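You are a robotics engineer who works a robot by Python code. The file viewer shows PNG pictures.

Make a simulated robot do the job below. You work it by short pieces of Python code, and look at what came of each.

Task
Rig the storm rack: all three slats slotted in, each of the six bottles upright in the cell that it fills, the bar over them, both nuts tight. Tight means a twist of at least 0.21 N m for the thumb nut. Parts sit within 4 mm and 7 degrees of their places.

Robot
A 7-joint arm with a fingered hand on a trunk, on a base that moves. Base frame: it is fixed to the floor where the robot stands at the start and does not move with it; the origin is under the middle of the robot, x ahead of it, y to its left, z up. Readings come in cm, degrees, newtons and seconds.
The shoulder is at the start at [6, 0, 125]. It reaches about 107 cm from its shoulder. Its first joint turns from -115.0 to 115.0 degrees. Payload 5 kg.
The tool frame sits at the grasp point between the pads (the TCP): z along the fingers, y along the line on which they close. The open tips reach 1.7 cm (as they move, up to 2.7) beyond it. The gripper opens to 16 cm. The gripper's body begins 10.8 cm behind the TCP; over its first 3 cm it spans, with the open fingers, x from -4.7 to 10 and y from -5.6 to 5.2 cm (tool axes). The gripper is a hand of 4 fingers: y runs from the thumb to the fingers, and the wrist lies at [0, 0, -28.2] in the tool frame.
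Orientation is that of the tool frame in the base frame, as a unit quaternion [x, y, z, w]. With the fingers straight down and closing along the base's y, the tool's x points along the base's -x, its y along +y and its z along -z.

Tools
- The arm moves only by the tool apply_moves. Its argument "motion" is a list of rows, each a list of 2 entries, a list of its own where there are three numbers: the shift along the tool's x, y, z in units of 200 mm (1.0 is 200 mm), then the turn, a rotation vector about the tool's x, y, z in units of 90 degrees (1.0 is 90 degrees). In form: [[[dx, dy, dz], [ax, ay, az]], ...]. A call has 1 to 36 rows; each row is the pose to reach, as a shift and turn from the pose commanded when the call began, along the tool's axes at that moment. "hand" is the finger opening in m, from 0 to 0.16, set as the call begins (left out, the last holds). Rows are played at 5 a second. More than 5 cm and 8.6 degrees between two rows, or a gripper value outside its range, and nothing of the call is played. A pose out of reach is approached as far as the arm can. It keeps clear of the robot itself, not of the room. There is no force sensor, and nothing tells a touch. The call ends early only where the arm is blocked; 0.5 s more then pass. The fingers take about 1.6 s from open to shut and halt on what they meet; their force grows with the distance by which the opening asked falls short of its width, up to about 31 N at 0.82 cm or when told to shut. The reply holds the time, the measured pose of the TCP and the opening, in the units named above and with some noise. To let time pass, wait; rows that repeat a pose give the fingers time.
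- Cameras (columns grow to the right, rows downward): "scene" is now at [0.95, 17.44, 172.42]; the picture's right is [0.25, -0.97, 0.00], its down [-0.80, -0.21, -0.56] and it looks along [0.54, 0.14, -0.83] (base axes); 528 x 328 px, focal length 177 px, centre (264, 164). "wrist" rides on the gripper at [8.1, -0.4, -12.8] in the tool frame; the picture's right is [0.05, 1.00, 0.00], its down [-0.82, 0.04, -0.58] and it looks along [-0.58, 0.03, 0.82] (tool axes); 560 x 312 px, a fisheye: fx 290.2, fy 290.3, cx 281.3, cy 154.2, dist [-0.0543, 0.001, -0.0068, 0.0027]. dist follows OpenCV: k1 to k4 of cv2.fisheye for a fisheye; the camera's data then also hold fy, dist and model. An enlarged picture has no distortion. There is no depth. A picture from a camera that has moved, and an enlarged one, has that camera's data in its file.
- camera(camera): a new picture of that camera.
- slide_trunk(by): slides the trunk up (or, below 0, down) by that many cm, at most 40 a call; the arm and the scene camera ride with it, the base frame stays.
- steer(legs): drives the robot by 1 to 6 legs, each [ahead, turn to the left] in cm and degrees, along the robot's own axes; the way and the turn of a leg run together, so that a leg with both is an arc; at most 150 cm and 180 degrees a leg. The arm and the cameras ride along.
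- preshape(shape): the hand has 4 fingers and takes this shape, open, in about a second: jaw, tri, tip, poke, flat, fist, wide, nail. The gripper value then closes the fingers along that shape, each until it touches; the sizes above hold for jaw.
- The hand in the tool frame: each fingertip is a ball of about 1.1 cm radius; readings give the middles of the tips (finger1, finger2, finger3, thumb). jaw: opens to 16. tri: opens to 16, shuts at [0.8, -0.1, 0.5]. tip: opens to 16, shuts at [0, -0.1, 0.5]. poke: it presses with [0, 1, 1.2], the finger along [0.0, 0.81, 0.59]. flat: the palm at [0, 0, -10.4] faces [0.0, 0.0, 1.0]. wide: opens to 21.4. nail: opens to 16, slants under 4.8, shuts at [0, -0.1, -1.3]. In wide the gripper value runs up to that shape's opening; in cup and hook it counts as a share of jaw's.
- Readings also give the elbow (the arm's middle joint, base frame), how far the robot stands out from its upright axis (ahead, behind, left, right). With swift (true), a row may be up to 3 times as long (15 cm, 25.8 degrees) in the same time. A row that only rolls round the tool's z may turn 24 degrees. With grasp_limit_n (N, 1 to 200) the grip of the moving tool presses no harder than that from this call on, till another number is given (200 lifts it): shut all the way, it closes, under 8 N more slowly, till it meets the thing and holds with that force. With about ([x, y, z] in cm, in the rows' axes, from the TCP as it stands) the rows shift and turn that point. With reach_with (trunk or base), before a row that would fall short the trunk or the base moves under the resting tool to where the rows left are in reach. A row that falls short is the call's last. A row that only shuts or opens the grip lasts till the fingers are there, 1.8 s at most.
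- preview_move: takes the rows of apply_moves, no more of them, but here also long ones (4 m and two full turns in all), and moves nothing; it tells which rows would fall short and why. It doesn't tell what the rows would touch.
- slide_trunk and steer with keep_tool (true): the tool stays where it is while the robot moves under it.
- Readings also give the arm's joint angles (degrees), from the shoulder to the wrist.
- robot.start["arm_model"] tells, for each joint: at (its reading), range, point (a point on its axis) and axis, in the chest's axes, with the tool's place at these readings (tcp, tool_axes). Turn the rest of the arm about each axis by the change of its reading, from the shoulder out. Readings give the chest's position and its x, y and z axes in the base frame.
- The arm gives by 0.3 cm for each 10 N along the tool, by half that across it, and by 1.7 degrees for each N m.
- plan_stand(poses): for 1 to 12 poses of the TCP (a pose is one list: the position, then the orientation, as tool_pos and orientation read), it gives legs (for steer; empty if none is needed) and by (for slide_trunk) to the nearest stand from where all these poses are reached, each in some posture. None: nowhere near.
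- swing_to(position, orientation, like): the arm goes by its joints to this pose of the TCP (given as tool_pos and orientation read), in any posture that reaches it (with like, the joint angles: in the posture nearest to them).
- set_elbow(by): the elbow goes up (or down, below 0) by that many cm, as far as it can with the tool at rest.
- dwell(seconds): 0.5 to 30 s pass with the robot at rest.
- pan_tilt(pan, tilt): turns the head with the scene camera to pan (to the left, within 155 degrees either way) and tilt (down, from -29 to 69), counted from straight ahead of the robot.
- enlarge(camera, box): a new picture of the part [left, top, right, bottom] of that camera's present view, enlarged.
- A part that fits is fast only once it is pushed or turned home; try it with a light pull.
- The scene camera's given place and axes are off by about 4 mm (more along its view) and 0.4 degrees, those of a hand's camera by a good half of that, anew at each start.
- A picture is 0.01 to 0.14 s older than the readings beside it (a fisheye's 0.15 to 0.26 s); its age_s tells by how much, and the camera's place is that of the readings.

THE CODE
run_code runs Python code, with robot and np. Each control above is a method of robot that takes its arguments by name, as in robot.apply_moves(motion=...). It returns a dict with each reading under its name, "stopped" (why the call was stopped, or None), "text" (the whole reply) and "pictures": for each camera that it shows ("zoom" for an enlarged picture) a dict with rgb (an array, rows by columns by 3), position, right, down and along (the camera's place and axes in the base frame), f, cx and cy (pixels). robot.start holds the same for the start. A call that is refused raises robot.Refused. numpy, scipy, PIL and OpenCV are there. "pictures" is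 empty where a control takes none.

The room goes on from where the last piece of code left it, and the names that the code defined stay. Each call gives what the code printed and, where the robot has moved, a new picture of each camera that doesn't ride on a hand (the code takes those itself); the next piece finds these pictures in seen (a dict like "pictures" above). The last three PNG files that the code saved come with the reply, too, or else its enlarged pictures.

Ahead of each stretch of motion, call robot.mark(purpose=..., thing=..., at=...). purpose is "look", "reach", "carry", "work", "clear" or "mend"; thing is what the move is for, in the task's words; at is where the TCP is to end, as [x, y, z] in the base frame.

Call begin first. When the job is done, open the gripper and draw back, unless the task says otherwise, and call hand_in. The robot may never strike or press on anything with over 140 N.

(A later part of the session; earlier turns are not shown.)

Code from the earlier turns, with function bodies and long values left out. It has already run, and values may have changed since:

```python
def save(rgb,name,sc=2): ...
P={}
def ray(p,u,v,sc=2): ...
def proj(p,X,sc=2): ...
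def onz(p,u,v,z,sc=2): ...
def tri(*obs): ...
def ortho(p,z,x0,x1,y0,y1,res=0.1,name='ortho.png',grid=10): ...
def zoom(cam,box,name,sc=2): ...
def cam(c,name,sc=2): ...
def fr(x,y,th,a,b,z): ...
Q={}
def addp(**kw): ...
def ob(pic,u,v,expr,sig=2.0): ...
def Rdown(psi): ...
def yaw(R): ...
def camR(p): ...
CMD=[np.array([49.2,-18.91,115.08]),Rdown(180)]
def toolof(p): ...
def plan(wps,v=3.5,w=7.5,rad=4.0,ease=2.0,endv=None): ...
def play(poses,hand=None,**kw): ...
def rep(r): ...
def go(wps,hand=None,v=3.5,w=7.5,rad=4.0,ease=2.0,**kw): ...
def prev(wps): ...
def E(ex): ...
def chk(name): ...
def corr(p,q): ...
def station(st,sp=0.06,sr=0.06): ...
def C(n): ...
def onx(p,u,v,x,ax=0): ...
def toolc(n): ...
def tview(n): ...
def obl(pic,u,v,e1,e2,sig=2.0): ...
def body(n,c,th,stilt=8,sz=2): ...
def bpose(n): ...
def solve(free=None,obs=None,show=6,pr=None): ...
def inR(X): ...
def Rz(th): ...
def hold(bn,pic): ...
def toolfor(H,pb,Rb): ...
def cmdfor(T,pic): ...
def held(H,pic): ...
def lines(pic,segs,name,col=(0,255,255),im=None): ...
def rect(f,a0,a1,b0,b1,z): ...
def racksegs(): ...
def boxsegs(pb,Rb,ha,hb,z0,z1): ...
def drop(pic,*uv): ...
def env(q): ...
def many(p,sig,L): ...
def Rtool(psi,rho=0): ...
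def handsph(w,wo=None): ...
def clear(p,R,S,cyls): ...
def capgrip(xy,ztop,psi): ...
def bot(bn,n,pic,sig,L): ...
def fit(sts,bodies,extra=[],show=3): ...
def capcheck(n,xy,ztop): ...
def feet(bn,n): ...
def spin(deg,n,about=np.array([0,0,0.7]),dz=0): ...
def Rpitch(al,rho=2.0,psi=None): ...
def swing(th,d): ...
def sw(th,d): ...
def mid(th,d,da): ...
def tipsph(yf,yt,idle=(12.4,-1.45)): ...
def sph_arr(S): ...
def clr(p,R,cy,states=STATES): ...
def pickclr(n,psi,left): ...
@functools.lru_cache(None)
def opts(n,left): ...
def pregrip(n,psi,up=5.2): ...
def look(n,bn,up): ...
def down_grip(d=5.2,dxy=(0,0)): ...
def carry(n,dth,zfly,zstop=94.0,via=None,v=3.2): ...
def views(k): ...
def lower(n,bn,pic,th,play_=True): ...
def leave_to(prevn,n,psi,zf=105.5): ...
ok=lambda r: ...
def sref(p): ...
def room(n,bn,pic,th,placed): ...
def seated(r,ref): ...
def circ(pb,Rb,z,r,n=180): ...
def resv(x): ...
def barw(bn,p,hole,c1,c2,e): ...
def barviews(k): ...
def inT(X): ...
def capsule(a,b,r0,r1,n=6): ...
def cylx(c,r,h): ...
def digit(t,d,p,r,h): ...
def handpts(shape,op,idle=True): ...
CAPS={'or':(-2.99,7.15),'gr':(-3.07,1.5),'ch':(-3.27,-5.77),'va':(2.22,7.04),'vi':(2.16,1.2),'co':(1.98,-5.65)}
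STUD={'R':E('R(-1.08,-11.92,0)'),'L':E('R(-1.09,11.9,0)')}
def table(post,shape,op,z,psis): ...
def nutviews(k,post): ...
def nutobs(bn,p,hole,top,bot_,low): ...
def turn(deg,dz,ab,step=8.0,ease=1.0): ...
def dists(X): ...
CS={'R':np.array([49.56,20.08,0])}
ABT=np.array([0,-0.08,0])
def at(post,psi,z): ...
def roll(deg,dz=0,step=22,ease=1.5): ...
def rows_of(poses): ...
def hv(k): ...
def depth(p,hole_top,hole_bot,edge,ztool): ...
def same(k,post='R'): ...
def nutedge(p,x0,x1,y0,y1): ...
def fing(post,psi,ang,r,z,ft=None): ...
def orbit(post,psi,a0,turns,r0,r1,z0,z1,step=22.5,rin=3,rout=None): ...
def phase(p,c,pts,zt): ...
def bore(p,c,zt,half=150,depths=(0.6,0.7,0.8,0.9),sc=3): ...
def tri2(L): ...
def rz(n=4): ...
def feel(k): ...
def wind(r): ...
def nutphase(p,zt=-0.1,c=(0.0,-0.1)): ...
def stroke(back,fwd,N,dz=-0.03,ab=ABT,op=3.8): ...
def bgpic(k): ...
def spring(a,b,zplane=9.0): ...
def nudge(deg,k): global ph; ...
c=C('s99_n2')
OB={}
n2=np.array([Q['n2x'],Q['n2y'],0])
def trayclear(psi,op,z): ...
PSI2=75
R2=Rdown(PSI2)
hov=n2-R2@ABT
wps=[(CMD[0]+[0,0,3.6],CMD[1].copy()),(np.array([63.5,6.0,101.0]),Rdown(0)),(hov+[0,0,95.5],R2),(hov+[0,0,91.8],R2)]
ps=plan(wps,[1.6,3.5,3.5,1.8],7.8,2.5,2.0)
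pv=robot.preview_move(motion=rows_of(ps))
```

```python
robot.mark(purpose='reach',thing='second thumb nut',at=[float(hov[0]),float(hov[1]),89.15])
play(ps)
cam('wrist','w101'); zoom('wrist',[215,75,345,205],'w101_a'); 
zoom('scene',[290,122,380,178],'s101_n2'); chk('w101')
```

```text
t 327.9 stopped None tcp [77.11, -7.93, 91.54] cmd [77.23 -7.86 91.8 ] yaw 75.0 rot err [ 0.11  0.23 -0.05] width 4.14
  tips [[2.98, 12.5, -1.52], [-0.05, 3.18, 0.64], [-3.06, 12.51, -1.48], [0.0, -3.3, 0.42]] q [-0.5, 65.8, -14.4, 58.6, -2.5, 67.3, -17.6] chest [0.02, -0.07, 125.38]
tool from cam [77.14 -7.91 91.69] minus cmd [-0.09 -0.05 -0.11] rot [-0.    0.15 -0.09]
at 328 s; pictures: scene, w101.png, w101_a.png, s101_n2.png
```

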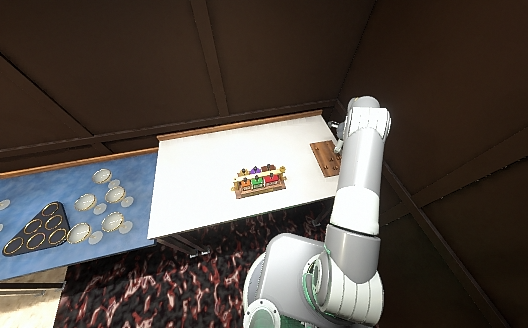

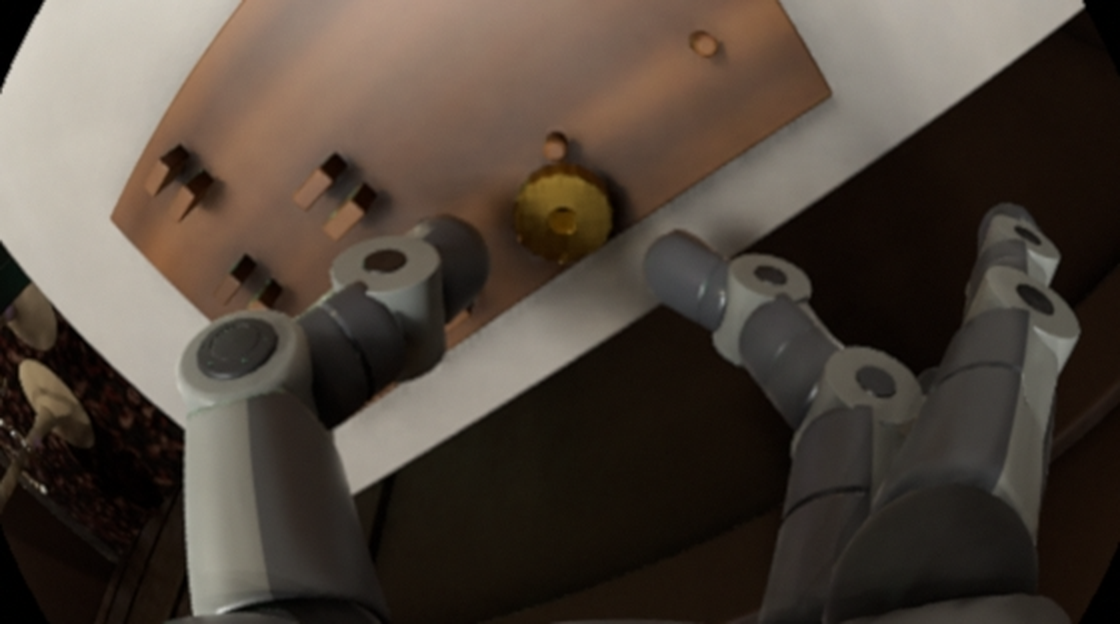

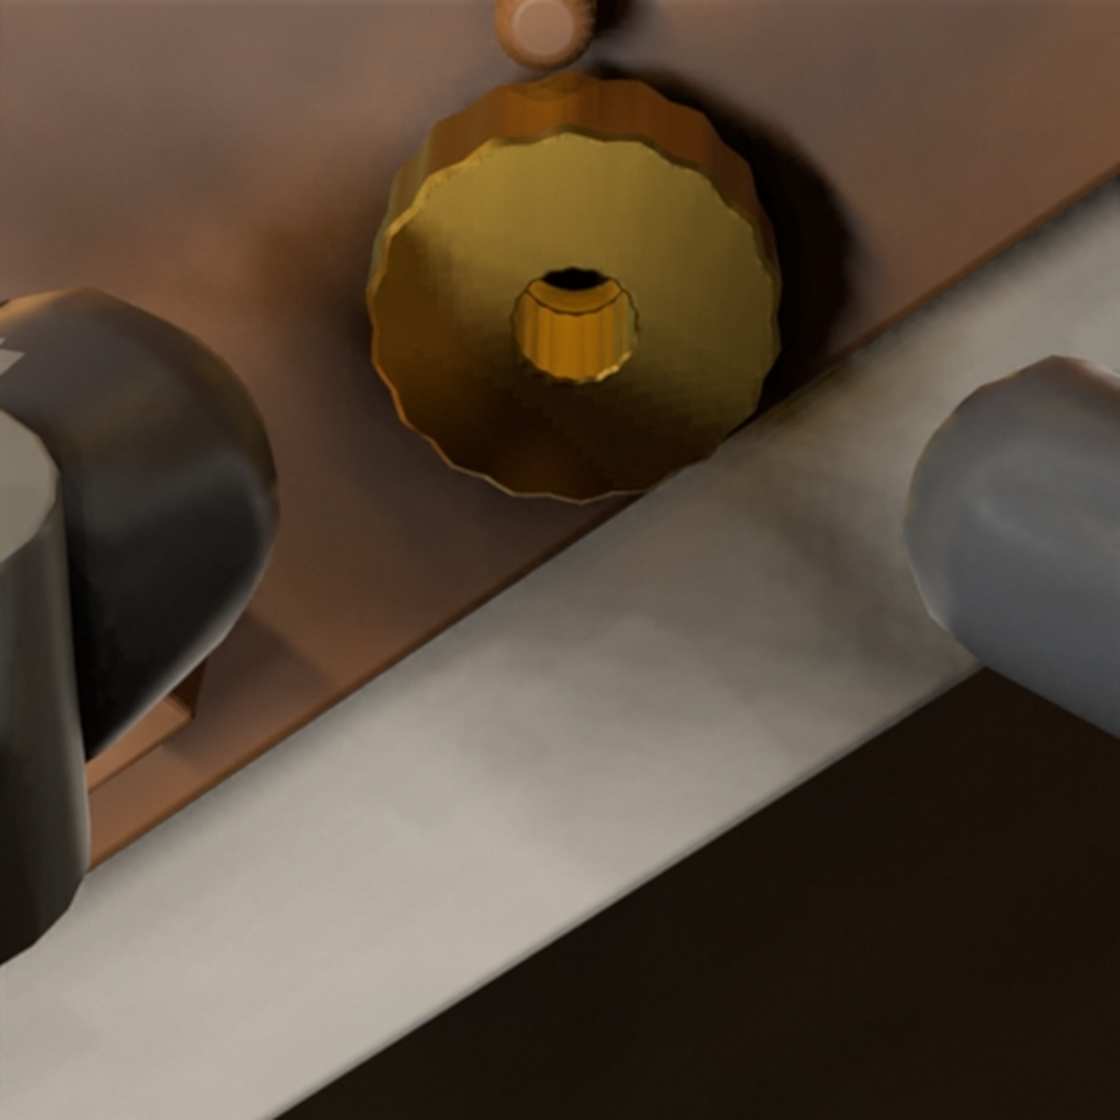

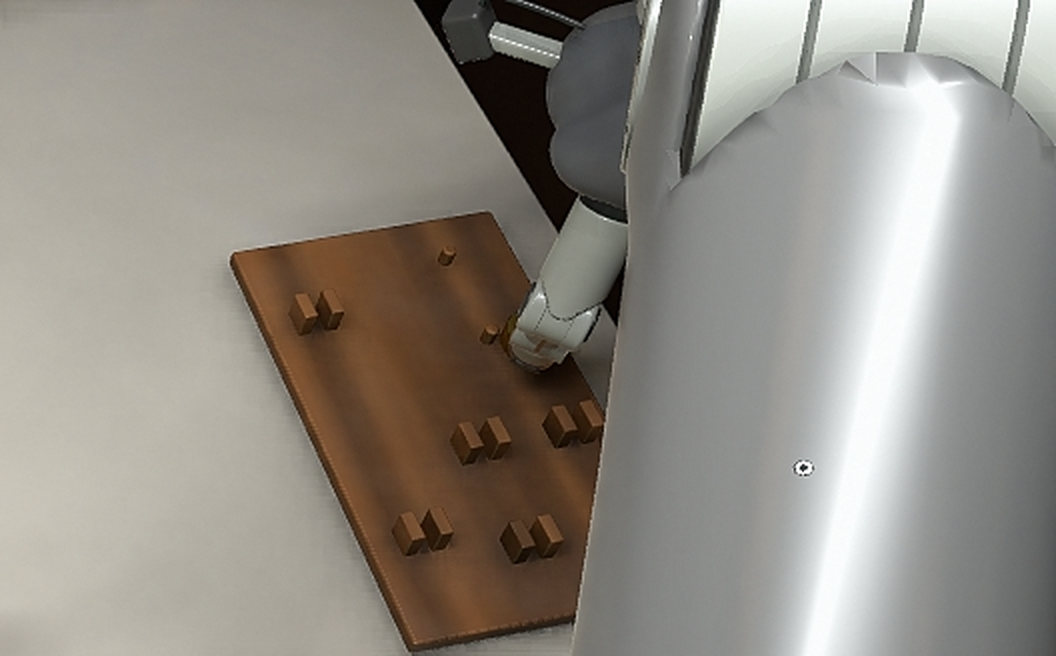

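```python
t=tview('w101_a')
for zt in (2.6,2.8,3.0,3.2):
    L_,R_,T_,B_,H_=[onz(t,u,v,zt) for u,v in[(367,305),(781,335),(572,131),(582,503),(575,325)]]
    print(zt,'dia',np.linalg.norm(L_-R_).round(2),np.linalg.norm(T_-B_).round(2),'c',((L_+R_)/2).round(2),((T_+B_)/2).round(2),H_.round(2))
t0=tview('w100_a')
for zt in (-0.2,0,0.2):
    L_,R_,T_,B_,H_=[onz(t0,u,v,zt) for u,v in[(325,552),(804,552),(566,338),(566,742),(565,553)]]
    print(zt,'dia',np.linalg.norm(L_-R_).round(2),np.linalg.norm(T_-B_).round(2),'c',((L_+R_)/2).round(2),((T_+B_)/2).round(2),H_.round(2))
print(toolc('w100_a')[0],toolc('w101_a')[0])
zoom('scene',[222,155,298,202],'s101_rack')
```

```text
2.6 dia 2.96 2.92 c [ 0.33 -0.13  2.6 ] [ 0.28 -0.11  2.6 ] [ 0.29 -0.13  2.6 ]
2.8 dia 2.99 2.96 c [ 0.23 -0.13  2.8 ] [ 0.18 -0.11  2.8 ] [ 0.19 -0.12  2.8 ]
3.0 dia 3.03 3.0 c [ 0.13 -0.12  3.  ] [ 0.08 -0.1   3.  ] [ 0.09 -0.12  3.  ]
3.2 dia 3.07 3.04 c [ 0.03 -0.12  3.2 ] [-0.02 -0.1   3.2 ] [-0.01 -0.11  3.2 ]
-0.2 dia 2.97 2.93 c [ 0.12 -0.18 -0.2 ] [ 0.12 -0.17 -0.2 ] [ 0.11 -0.18 -0.2 ]
0 dia 3.02 2.98 c [-0.   -0.18  0.  ] [-0.   -0.17  0.  ] [-0.01 -0.17  0.  ]
0.2 dia 3.07 3.03 c [-0.13 -0.17  0.2 ] [-0.12 -0.16  0.2 ] [-0.14 -0.17  0.2 ]
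[49.39 20.1  98.9 ] [77.14 -7.91 91.69]
at 328 s; pictures: s101_rack.png
```

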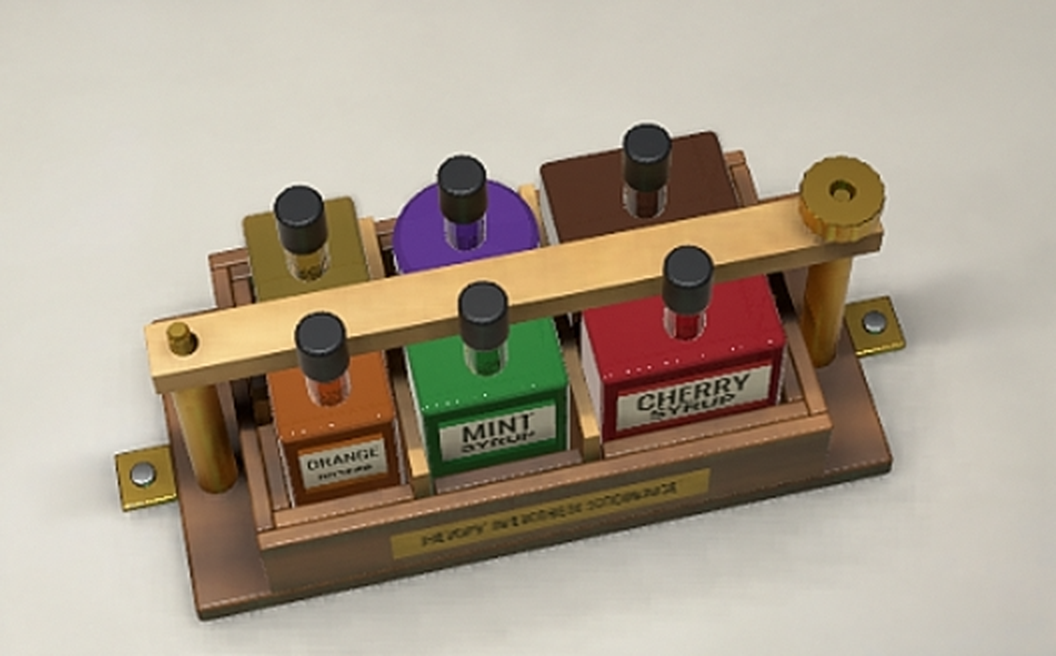

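```python
tgt=CMD[0]+R2@np.array([0.10,0.04,0]); tgt[2]=88.95
go([(np.r_[tgt[:2],90.8],R2),(tgt,R2)],v=0.9,rad=0.5)
cam('wrist','w102'); zoom('wrist',[215,75,345,205],'w102_a'); chk('w102')
```

```text
t 329.6 stopped None tcp [77.4, -7.87, 89.03] cmd [77.3  -7.78 88.95] yaw 75.1 rot err [ 0.11  0.23 -0.14] width 4.21
  tips [[2.98, 12.5, -1.52], [-0.05, 3.18, 0.64], [-3.06, 12.51, -1.48], [0.0, -3.3, 0.42]] q [-0.4, 68.6, -14.0, 57.1, -1.9, 65.7, -16.9] chest [-0.06, -0.07, 125.47]
tool from cam [77.29 -7.8  88.99] minus cmd [-0.   -0.02  0.04] rot [ 0.    0.12 -0.17]
at 330 s; pictures: scene, w102.png, w102_a.png
```

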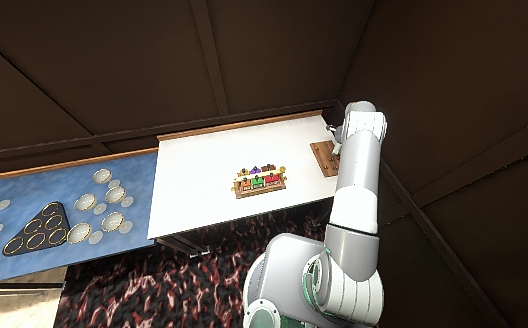

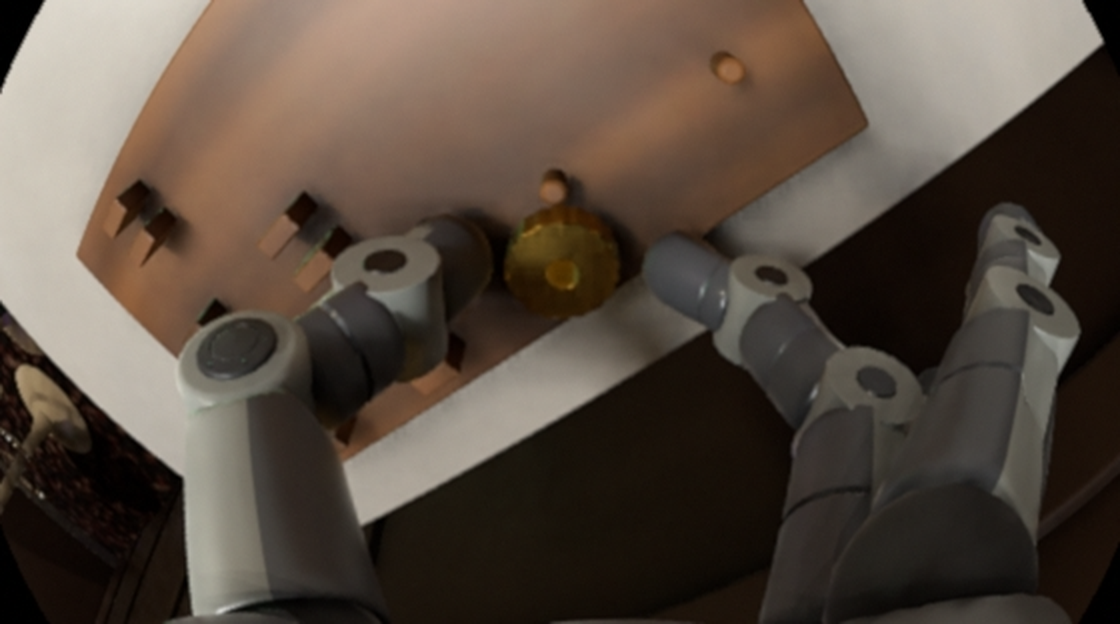

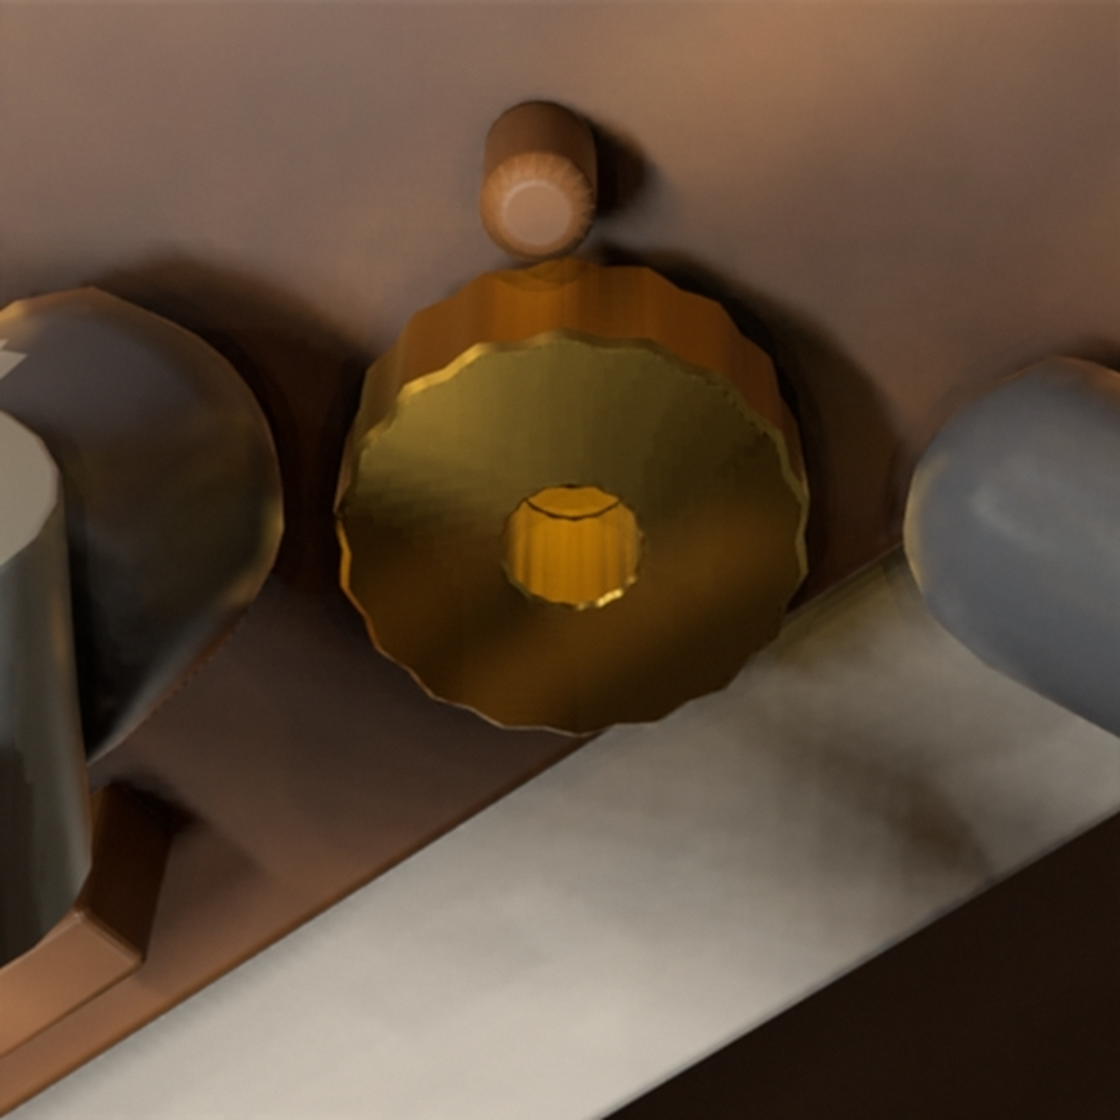

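```python
t=tview('w102_a')
for zt in (0.1,0.2,0.3):
    L_,R_,T_,B_,H_=[onz(t,u,v,zt) for u,v in[(335,515),(808,565),(566,332),(585,736),(573,547)]]
    print(zt,'dia',np.linalg.norm(L_-R_).round(2),np.linalg.norm(T_-B_).round(2),'c',((L_+R_)/2).round(2),((T_+B_)/2).round(2),H_.round(2))
p1=(CMD[0]+[0,0,-0.08],R2)
play([p1]*7,hand=0,grasp_limit_n=10)
zoom('wrist',[215,75,345,205],'w103_a'); chk('w103_a')
robot.mark(purpose='carry',thing='second thumb nut',at=[38.36,41.25,99.7])
play([(CMD[0]+[0,0,d],R2) for d in (0.3,0.9,1.7,2.4,2.7)])
cam('wrist','w104'); zoom('wrist',[215,75,345,205],'w104_a'); chk('w104')
```

```text
0.1 dia 3.02 2.99 c [ 0.02 -0.12  0.1 ] [-0.01 -0.1   0.1 ] [-0.03 -0.12  0.1 ]
0.2 dia 3.04 3.02 c [-0.04 -0.12  0.2 ] [-0.08 -0.1   0.2 ] [-0.09 -0.12  0.2 ]
0.3 dia 3.06 3.04 c [-0.1  -0.12  0.3 ] [-0.14 -0.1   0.3 ] [-0.15 -0.12  0.3 ]
t 331.3 stopped None tcp [77.18, -7.72, 88.97] cmd [77.3  -7.78 88.87] yaw 75.0 rot err [ 0.27  0.21 -0.05] width 3.14
  tips [[3.02, 9.61, 0.46], [-0.04, 2.09, 0.43], [-3.0, 9.85, 0.4], [-0.04, -2.75, 0.31]] q [-0.3, 68.7, -13.9, 57.0, -2.0, 66.0, -16.9] chest [-0.09, -0.06, 125.46]
tool from cam [77.21 -7.74 88.97] minus cmd [-0.09  0.04  0.1 ] rot [ 0.31  0.07 -0.08]
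t 332.6 stopped None tcp [77.33, -7.73, 91.43] cmd [77.3  -7.78 91.57] yaw 75.0 rot err [-0.05  0.25 -0.05] width 3.04
  tips [[2.97, 9.48, 0.33], [0.02, 2.15, 0.54], [-3.0, 9.85, 0.4], [0.05, -2.53, 0.26]] q [-0.7, 65.9, -14.2, 58.8, -2.5, 66.8, -17.2] chest [-0.09, 0.05, 125.48]
tool from cam [77.3  -7.62 91.43] minus cmd [ 0.    0.15 -0.14] rot [-0.08  0.19 -0.06]
at 333 s; pictures: scene, w103_a.png, w104.png, w104_a.png
```

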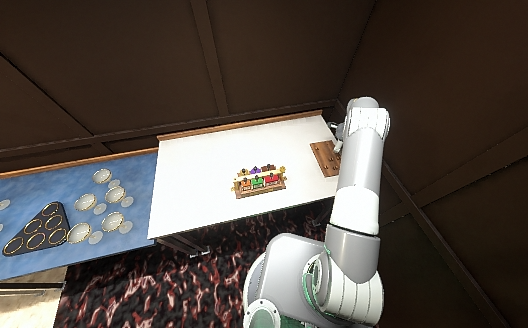

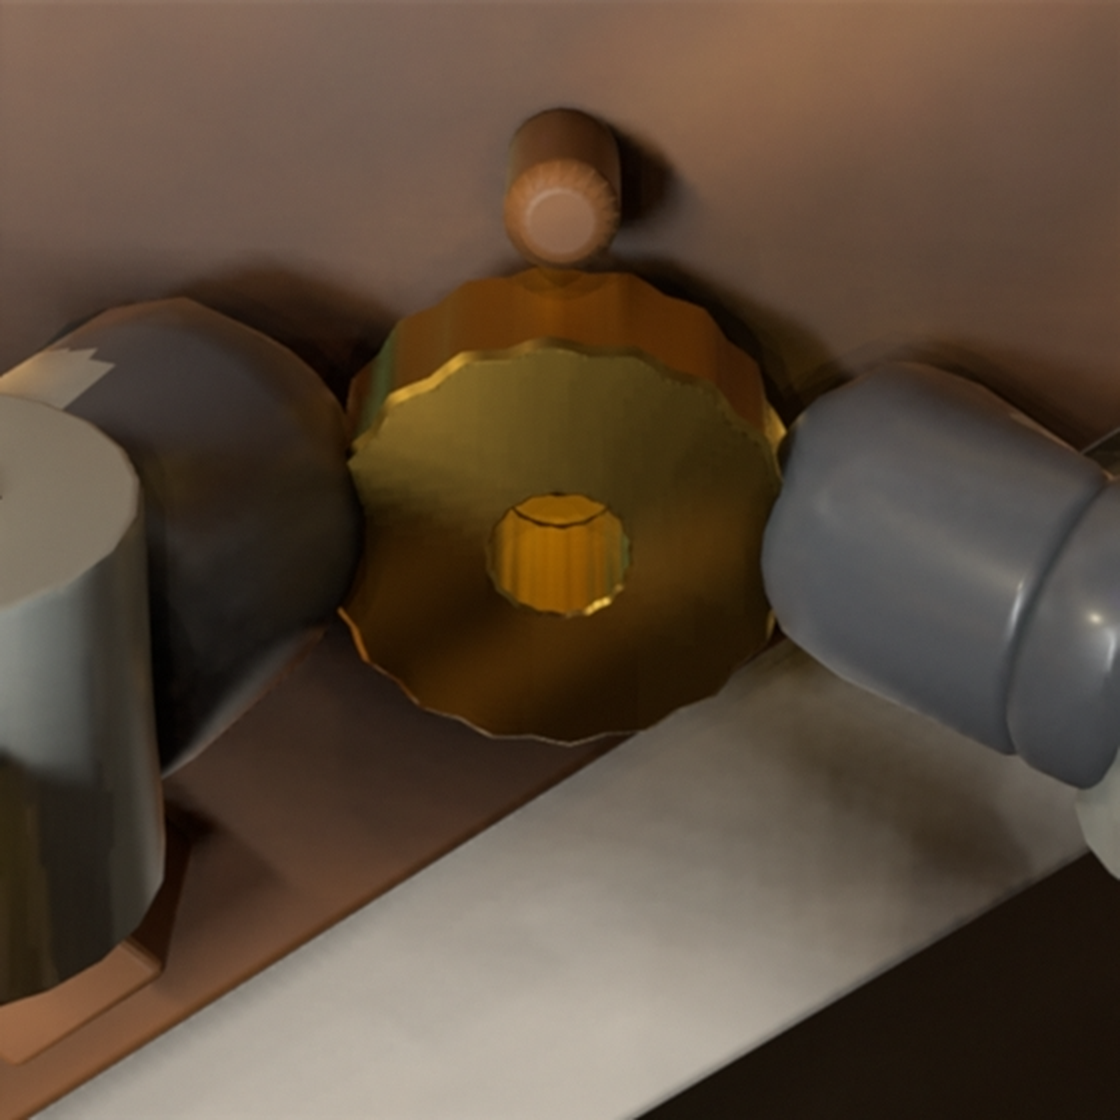

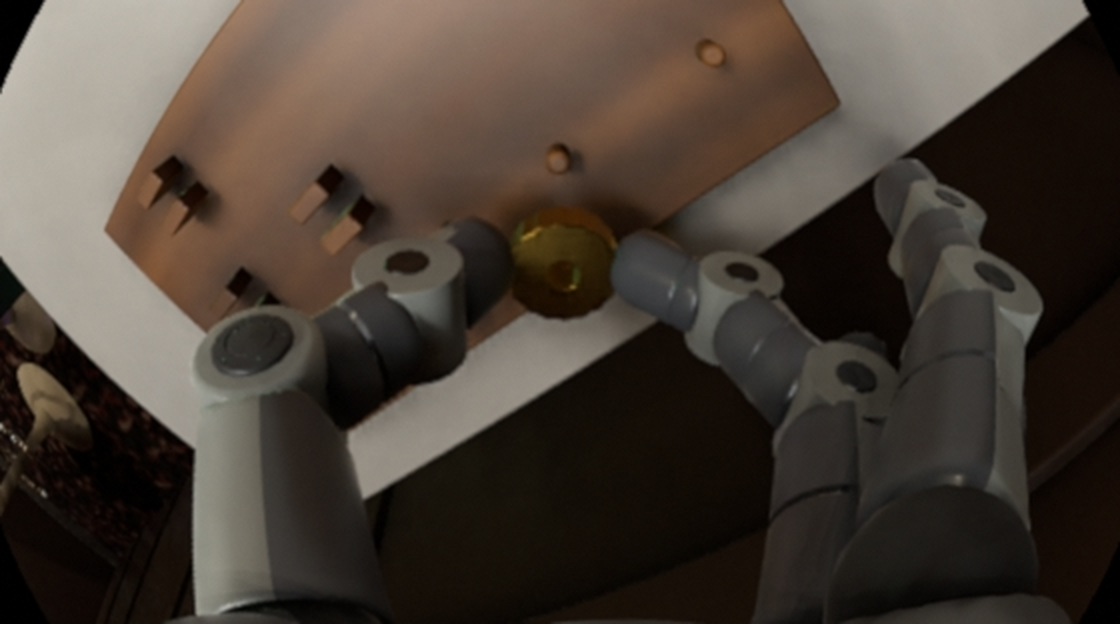

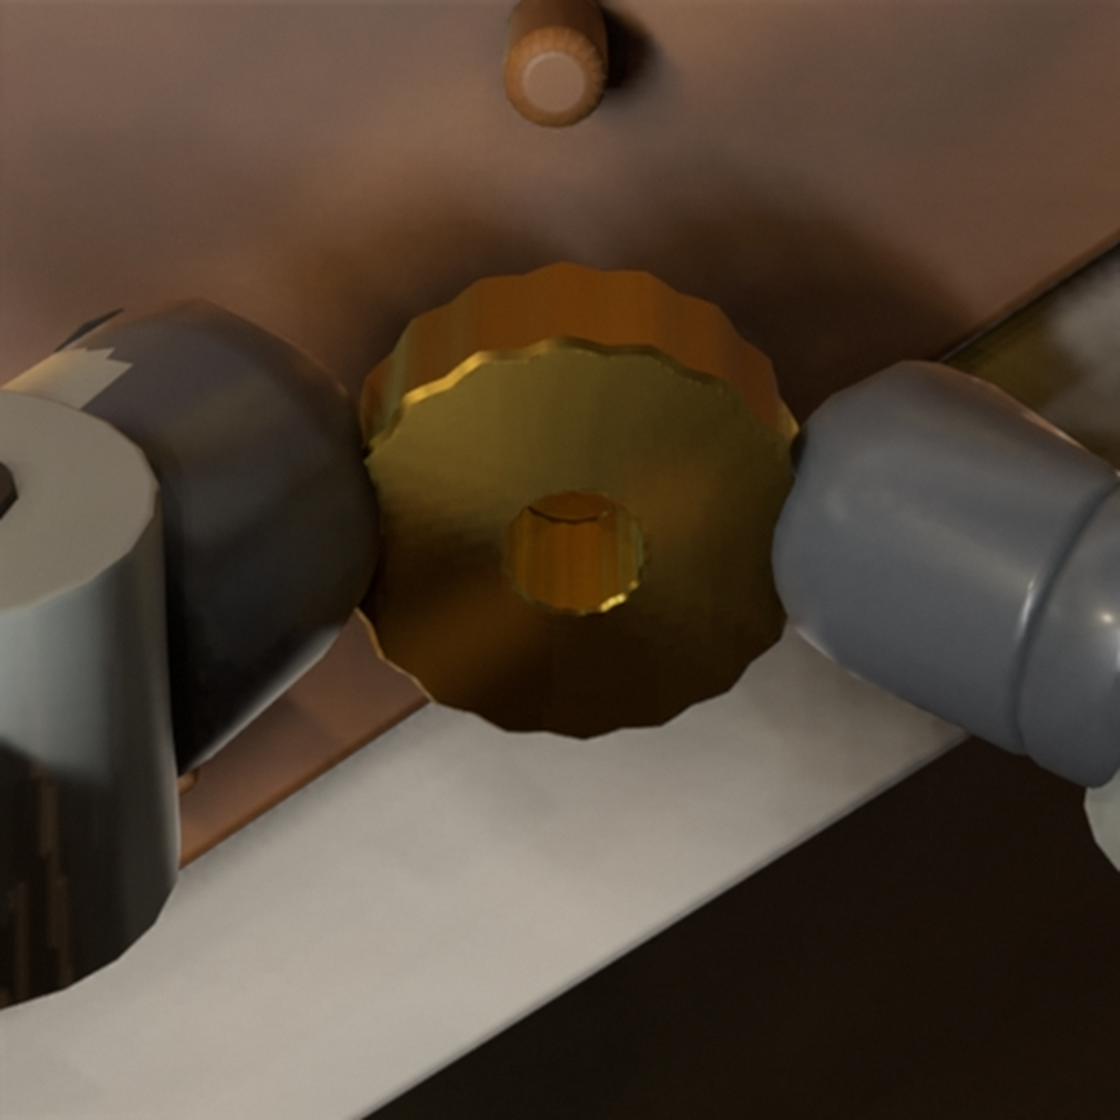

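```python
t=tview('w104_a')
for zt in (0.0,0.1,0.2):
    T_,B_,H_=[onz(t,u,v,zt) for u,v in[(565,336),(586,739),(576,551)]]
    print(zt,'dia',np.linalg.norm(T_-B_).round(2),'c',((T_+B_)/2).round(2),H_.round(2))
AB2=np.array([-0.04,-0.10,0])
CS['L']=STUD['L']+[-0.02,-0.05,0]
def atL(psi,z,ab=None):
    Rr=Rdown(psi); return (CS['L']+[0,0,z]-Rr@(AB2 if ab is None else ab),Rr)
wps=[(np.array([76.5,-6.8,97.0]),Rdown(82)),(np.array([60.0,14.0,104.5]),Rdown(165)),atL(280,104.6),atL(280,103.9)]
ps=plan(wps,[2.0,3.2,3.2,1.0],8.0,4.0,2.0); print(len(ps))
print(np.array([np.r_[p,yaw(r)] for p,r in ps])[::2])
pv=robot.preview_move(motion=rows_of(ps)); print(pv['text'])
for z in (99.45,99.6):
    print(z); table('L','tip',0.0,z,[290,280,260,245,230,210,200,195,190,186,182,178,170,160,90,85,80,76])
print('open, lifted'); table('L','tip',0.4,100.3,[245,210,195,186,178,160,90,80])
```

```text
0.0 dia 2.97 c [ 0.02 -0.11 -0.  ] [ 0.01 -0.11  0.  ]
0.1 dia 2.99 c [-0.04 -0.1   0.1 ] [-0.05 -0.1   0.1 ]
0.2 dia 3.02 c [-0.1 -0.1  0.2] [-0.12 -0.1   0.2 ]
31
[[ 77.24  -7.7   91.97  75.52]
 [ 76.64  -6.97  94.97  79.64]
 [ 74.6   -4.4   97.82  91.46]
 [ 71.44  -0.42  99.3  107.46]
 [ 68.26   3.59 100.75 123.46]
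 [ 65.08   7.6  102.19 139.46]
 [ 61.9   11.61 103.63 155.46]
 [ 58.77  15.53 104.44 171.46]
 [ 55.75  19.3  104.52 187.46]
 [ 52.73  23.08 104.53 203.46]
 [ 49.7   26.85 104.55 219.46]
 [ 46.67  30.63 104.56 235.46]
 [ 43.65  34.41 104.58 251.46]
 [ 40.62  38.18 104.59 267.46]
 [ 38.63  40.67 104.35 280.  ]
 [ 38.25  41.14 103.9  280.  ]]
every row is in reach
fingertips at the last pose, as now bent (base frame): [[29.4, 36.5, 103.3], [36.1, 40.7, 103.2], [28.0, 42.4, 103.3], [40.8, 41.6, 103.4]]
99.45
 290 pinch cap 2.09 bar 1.02 | idle cap 5.97 bar 6.07
 280 pinch cap 1.47 bar 0.96 | idle cap 6.83 bar 6.63
 260 pinch cap 0.88 bar 0.75 | idle cap 8.51 bar 7.42
 245 pinch cap 0.88 bar 0.61 | idle cap 9.47 bar 7.45
 230 pinch cap 0.94 bar 0.51 | idle cap 10.35 bar 7.43
 210 pinch cap 0.49 bar 0.51 | idle cap 11.21 bar 7.59
 200 pinch cap 0.35 bar 0.51 | idle cap 10.93 bar 7.54
 195 pinch cap 0.30 bar 0.51 | idle cap 10.62 bar 7.50
 190 pinch cap 0.18 bar 0.51 | idle cap 10.29 bar 7.48
 186 pinch cap 0.17 bar 0.51 | idle cap 10.02 bar 7.47
 182 pinch cap 0.20 bar 0.51 | idle cap 9.74 bar 7.46
 178 pinch cap 0.24 bar 0.52 | idle cap 9.45 bar 7.47
 170 pinch cap 0.40 bar 0.58 | idle cap 8.88 bar 7.51
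 160 pinch cap 0.52 bar 0.66 | idle cap 8.04 bar 7.25
  90 pinch cap 0.75 bar 0.84 | idle cap 2.20 bar 2.60
  85 pinch cap 0.45 bar 0.81 | idle cap 2.06 bar 2.45
  80 pinch cap 0.32 bar 0.76 | idle cap 1.53 bar 2.41
  76 pinch cap 0.30 bar 0.71 | idle cap 0.83 bar 2.41
99.6
 290 pinch cap 2.13 bar 1.13 | idle cap 6.02 bar 6.15
 280 pinch cap 1.54 bar 1.09 | idle cap 6.87 bar 6.70
 260 pinch cap 0.98 bar 0.88 | idle cap 8.55 bar 7.50
 245 pinch cap 0.93 bar 0.75 | idle cap 9.56 bar 7.52
 230 pinch cap 1.05 bar 0.66 | idle cap 10.43 bar 7.51
 210 pinch cap 0.63 bar 0.66 | idle cap 11.28 bar 7.64
 200 pinch cap 0.38 bar 0.66 | idle cap 11.01 bar 7.62
 195 pinch cap 0.30 bar 0.66 | idle cap 10.70 bar 7.58
 190 pinch cap 0.26 bar 0.66 | idle cap 10.37 bar 7.56
 186 pinch cap 0.28 bar 0.66 | idle cap 10.10 bar 7.54
 182 pinch cap 0.23 bar 0.66 | idle cap 9.82 bar 7.54
 178 pinch cap 0.25 bar 0.67 | idle cap 9.54 bar 7.55
 170 pinch cap 0.49 bar 0.73 | idle cap 8.97 bar 7.58
 160 pinch cap 0.65 bar 0.79 | idle cap 8.08 bar 7.32
  90 pinch cap 0.82 bar 0.98 | idle cap 2.25 bar 2.74
  85 pinch cap 0.56 bar 0.94 | idle cap 2.10 bar 2.59
  80 pinch cap 0.46 bar 0.90 | idle cap 1.53 bar 2.56
  76 pinch cap 0.45 bar 0.86 | idle cap 0.84 bar 2.56
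open, lifted
 245 pinch cap 0.85 bar 1.48 | idle cap 10.54 bar 9.25
 210 pinch cap 0.63 bar 1.36 | idle cap 12.19 bar 9.41
 195 pinch cap 0.26 bar 1.36 | idle cap 11.64 bar 9.32
 186 pinch cap 0.13 bar 1.36 | idle cap 11.06 bar 9.28
 178 pinch cap 0.22 bar 1.39 | idle cap 10.52 bar 9.27
 160 pinch cap 0.71 bar 1.55 | idle cap 9.25 bar 9.27
  90 pinch cap 1.22 bar 1.76 | idle cap 4.04 bar 4.72
  80 pinch cap 1.01 bar 1.66 | idle cap 2.26 bar 4.25
at 333 s; pictures: scene
```

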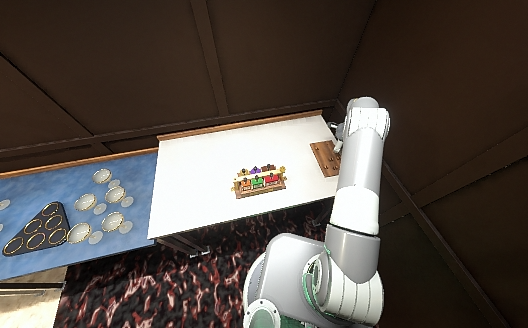

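```python
r=play(ps); print([l for l in r['text'].split('\n') if 'allow' in l or 'elbow' in l])
cam('wrist','w105'); zoom('wrist',[215,55,345,185],'w105_a'); chk('w105')
u,v=proj(C('s52'),STUD['L']+[0,0,100])/2; zoom('scene',[u-20,v-13,u+20,v+13],'s105_L')
```

```text
t 339.2 stopped None tcp [38.15, 41.01, 103.45] cmd [ 38.25  41.14 103.9 ] yaw 280.2 rot err [-0.16 -0.01 -0.23] width 3.04
  tips [[2.97, 9.48, 0.33], [0.02, 2.15, 0.54], [-3.0, 9.85, 0.4], [0.05, -2.53, 0.26]] q [-25.4, 33.1, 33.1, 107.3, -38.5, 54.7, -133.7] chest [-0.09, 0.06, 125.45]
['elbow: [26.78, 12.22, 155.45]', "joints allow a turn about the tool's z of: [360.0, -50.0]"]
tool from cam [ 38.22  41.06 103.51] minus cmd [-0.03 -0.08 -0.39] rot [-0.2   0.03 -0.27]
at 339 s; pictures: scene, w105.png, w105_a.png, s105_L.png
```

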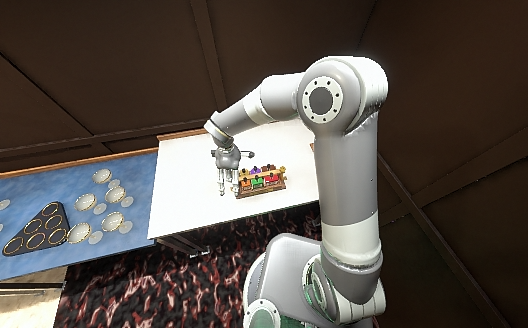

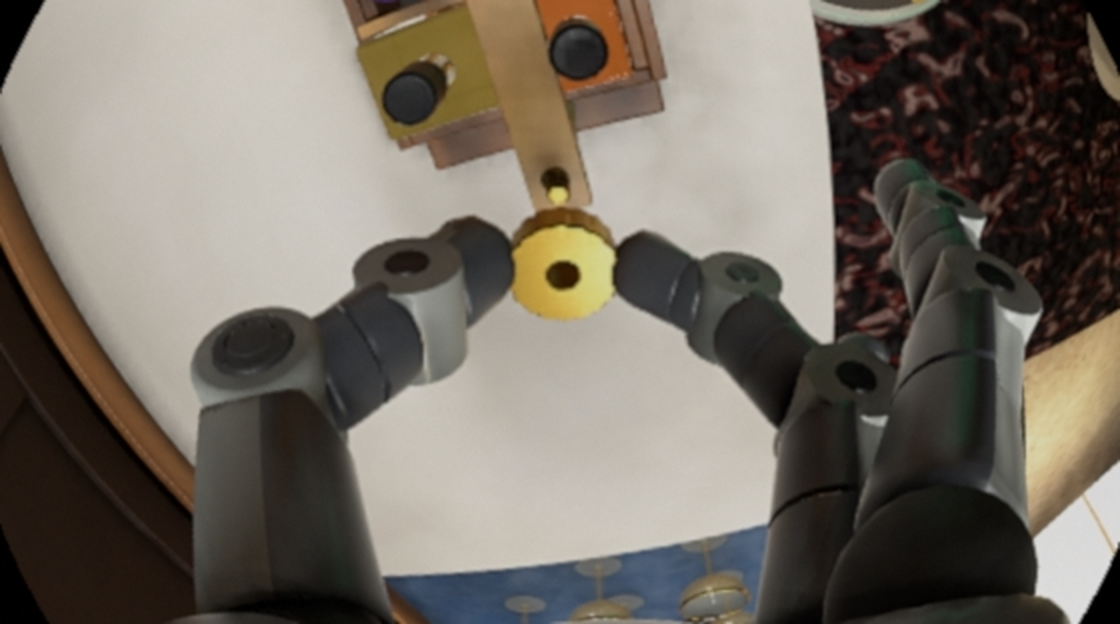

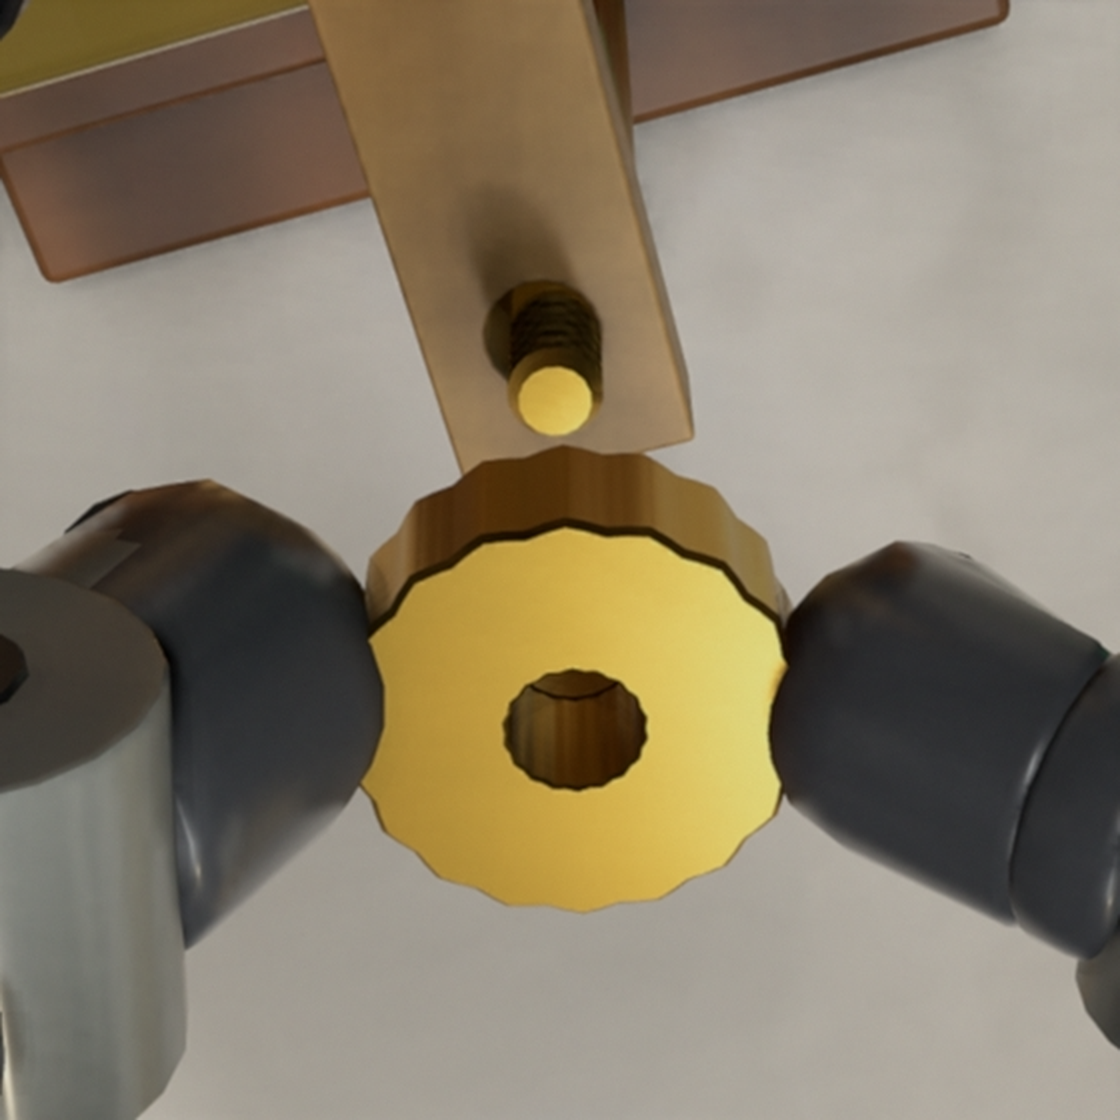

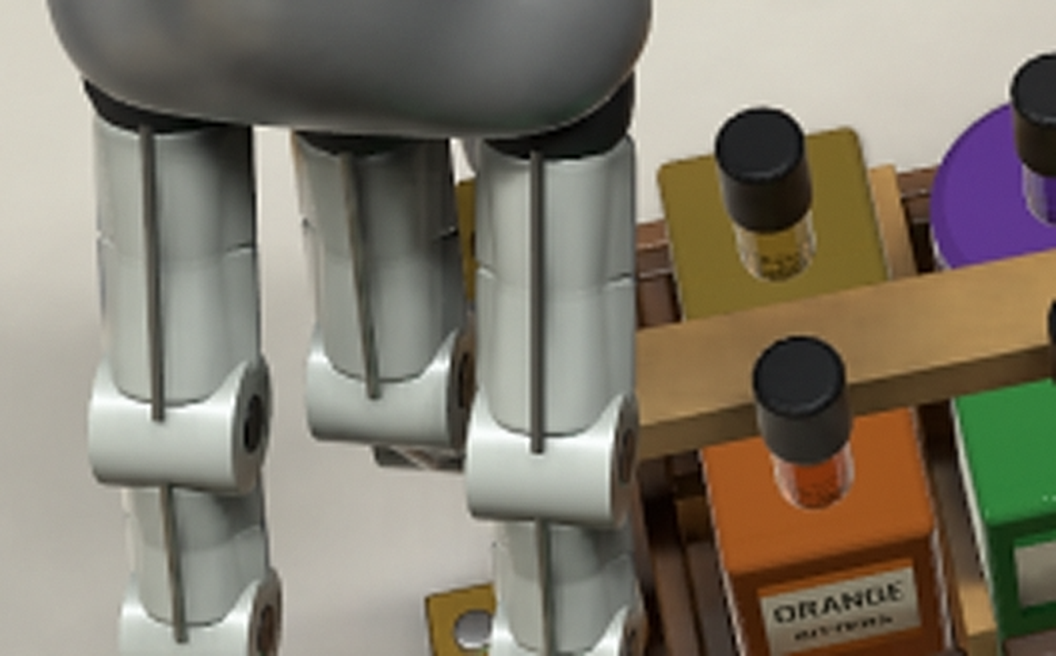

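```python
zoom('wrist',[175,0,335,90],'w105_b')
ds=[]
for i in range(6):
    z=robot.enlarge(camera='wrist',box=[215.,55.,345.,185.])['pictures']['zoom']; z['cam']='w'; P['tmp']=z; p_,R_=toolof('tmp'); ds.append(p_-CMD[0])
print(np.array(ds), np.mean(ds,0))
t=tview('w105_a')
for zt in (4.9,5.1,5.3): print('stud',onz(t,555,400,zt),'flat dia',np.linalg.norm(onz(t,517,400,zt)-onz(t,593,400,zt)).round(3))
for zt in (6.1,6.3,6.5): print('bar width',np.cross(onz(t,692,436,zt)-onz(t,463,470,zt),(lambda d:d/np.linalg.norm(d))(onz(t,310,0,zt)-onz(t,463,470,zt)))[2].round(3))
print('nut',onz(t,575,730,0.1),onz(t,575,730,0.15))
print('stud base',onz(C('w105_a'),555,400,98.43),STUD['L'])
```

```text
[[-0.03 -0.08 -0.39]
 [-0.03 -0.08 -0.39]
 [-0.03 -0.08 -0.39]
 [-0.03 -0.08 -0.39]
 [-0.03 -0.08 -0.39]
 [-0.03 -0.08 -0.39]] [-0.03 -0.08 -0.39]
stud [ 0.08 -0.28  4.9 ] flat dia 0.616
stud [-0.   -0.28  5.1 ] flat dia 0.623
stud [-0.09 -0.28  5.3 ] flat dia 0.63
bar width -2.027
bar width -2.048
bar width -2.07
nut [-0.07 -0.11  0.1 ] [-0.1  -0.1   0.15]
stud base [38.48 41.1  98.43] [38.36 41.25  0.  ]
at 339 s; pictures: w105_b.png
```

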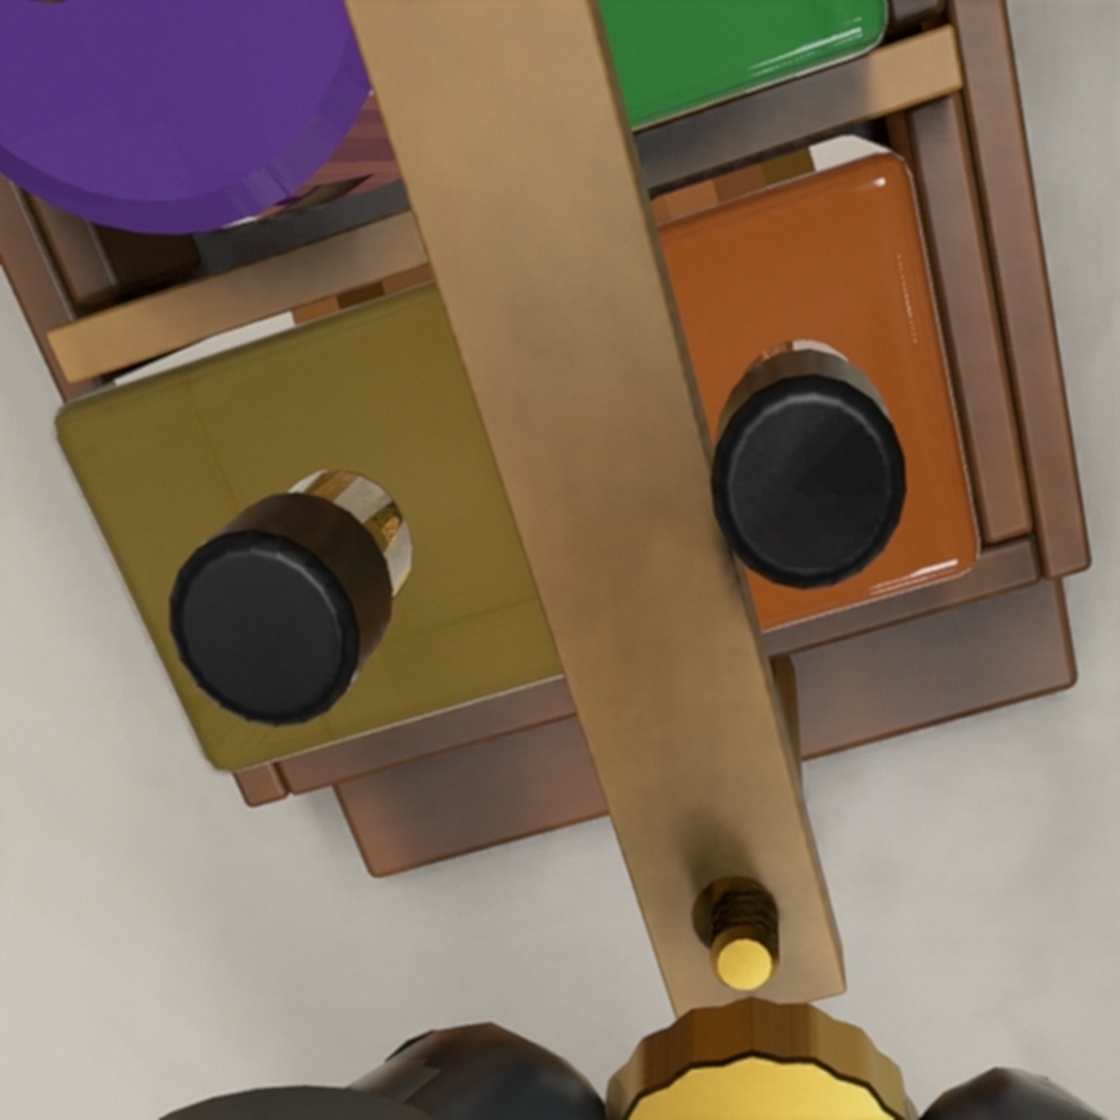

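```python
t=tview('w105_b'); st=onz(t,745,964,5.08); co=onz(t,809,482,4.05); cv=onz(t,265,626,4.05)
print('stud',st,'orange',co,np.linalg.norm((co-st)[:2]),'dia',np.linalg.norm(onz(t,712,482,4.05)-onz(t,906,482,4.05)),'vanilla',cv,np.linalg.norm((cv-st)[:2]))
REL=dict(co=co-st,cv=cv-st)
AB2=np.array([-0.07,-0.11,0])
Rr=CMD[1].copy(); tg=CMD[0]+Rr@np.array([0.07,-0.16,0]); tg[2]=100.8
go([(np.r_[tg[:2],102.6],Rr),(tg,Rr)],v=1.0,rad=0.5)
cam('wrist','w106'); zoom('wrist',[215,55,345,185],'w106_a'); zoom('wrist',[160,0,345,120],'w106_b'); chk('w106')
```

```text
stud [ 0.01 -0.28  5.08] orange [5.13 0.08 4.05] 5.129301469686759 dia 1.739926781468548 vanilla [ 3.65 -4.94  4.05] 5.913935781363207
t 340.9 stopped None tcp [38.31, 41.03, 100.7] cmd [ 38.42  41.1  100.8 ] yaw 280.1 rot err [-0.16 -0.01 -0.14] width 2.96
  tips [[2.97, 9.48, 0.33], [0.02, 2.15, 0.54], [-3.0, 9.85, 0.4], [0.01, -2.56, 0.37]] q [-26.3, 35.9, 31.8, 107.8, -39.7, 51.2, -131.1] chest [-0.11, 0.07, 125.45]
tool from cam [ 38.36  41.12 100.78] minus cmd [-0.06  0.02 -0.02] rot [-0.31 -0.01 -0.16]
at 341 s; pictures: scene, w106.png, w106_a.png, w106_b.png
```

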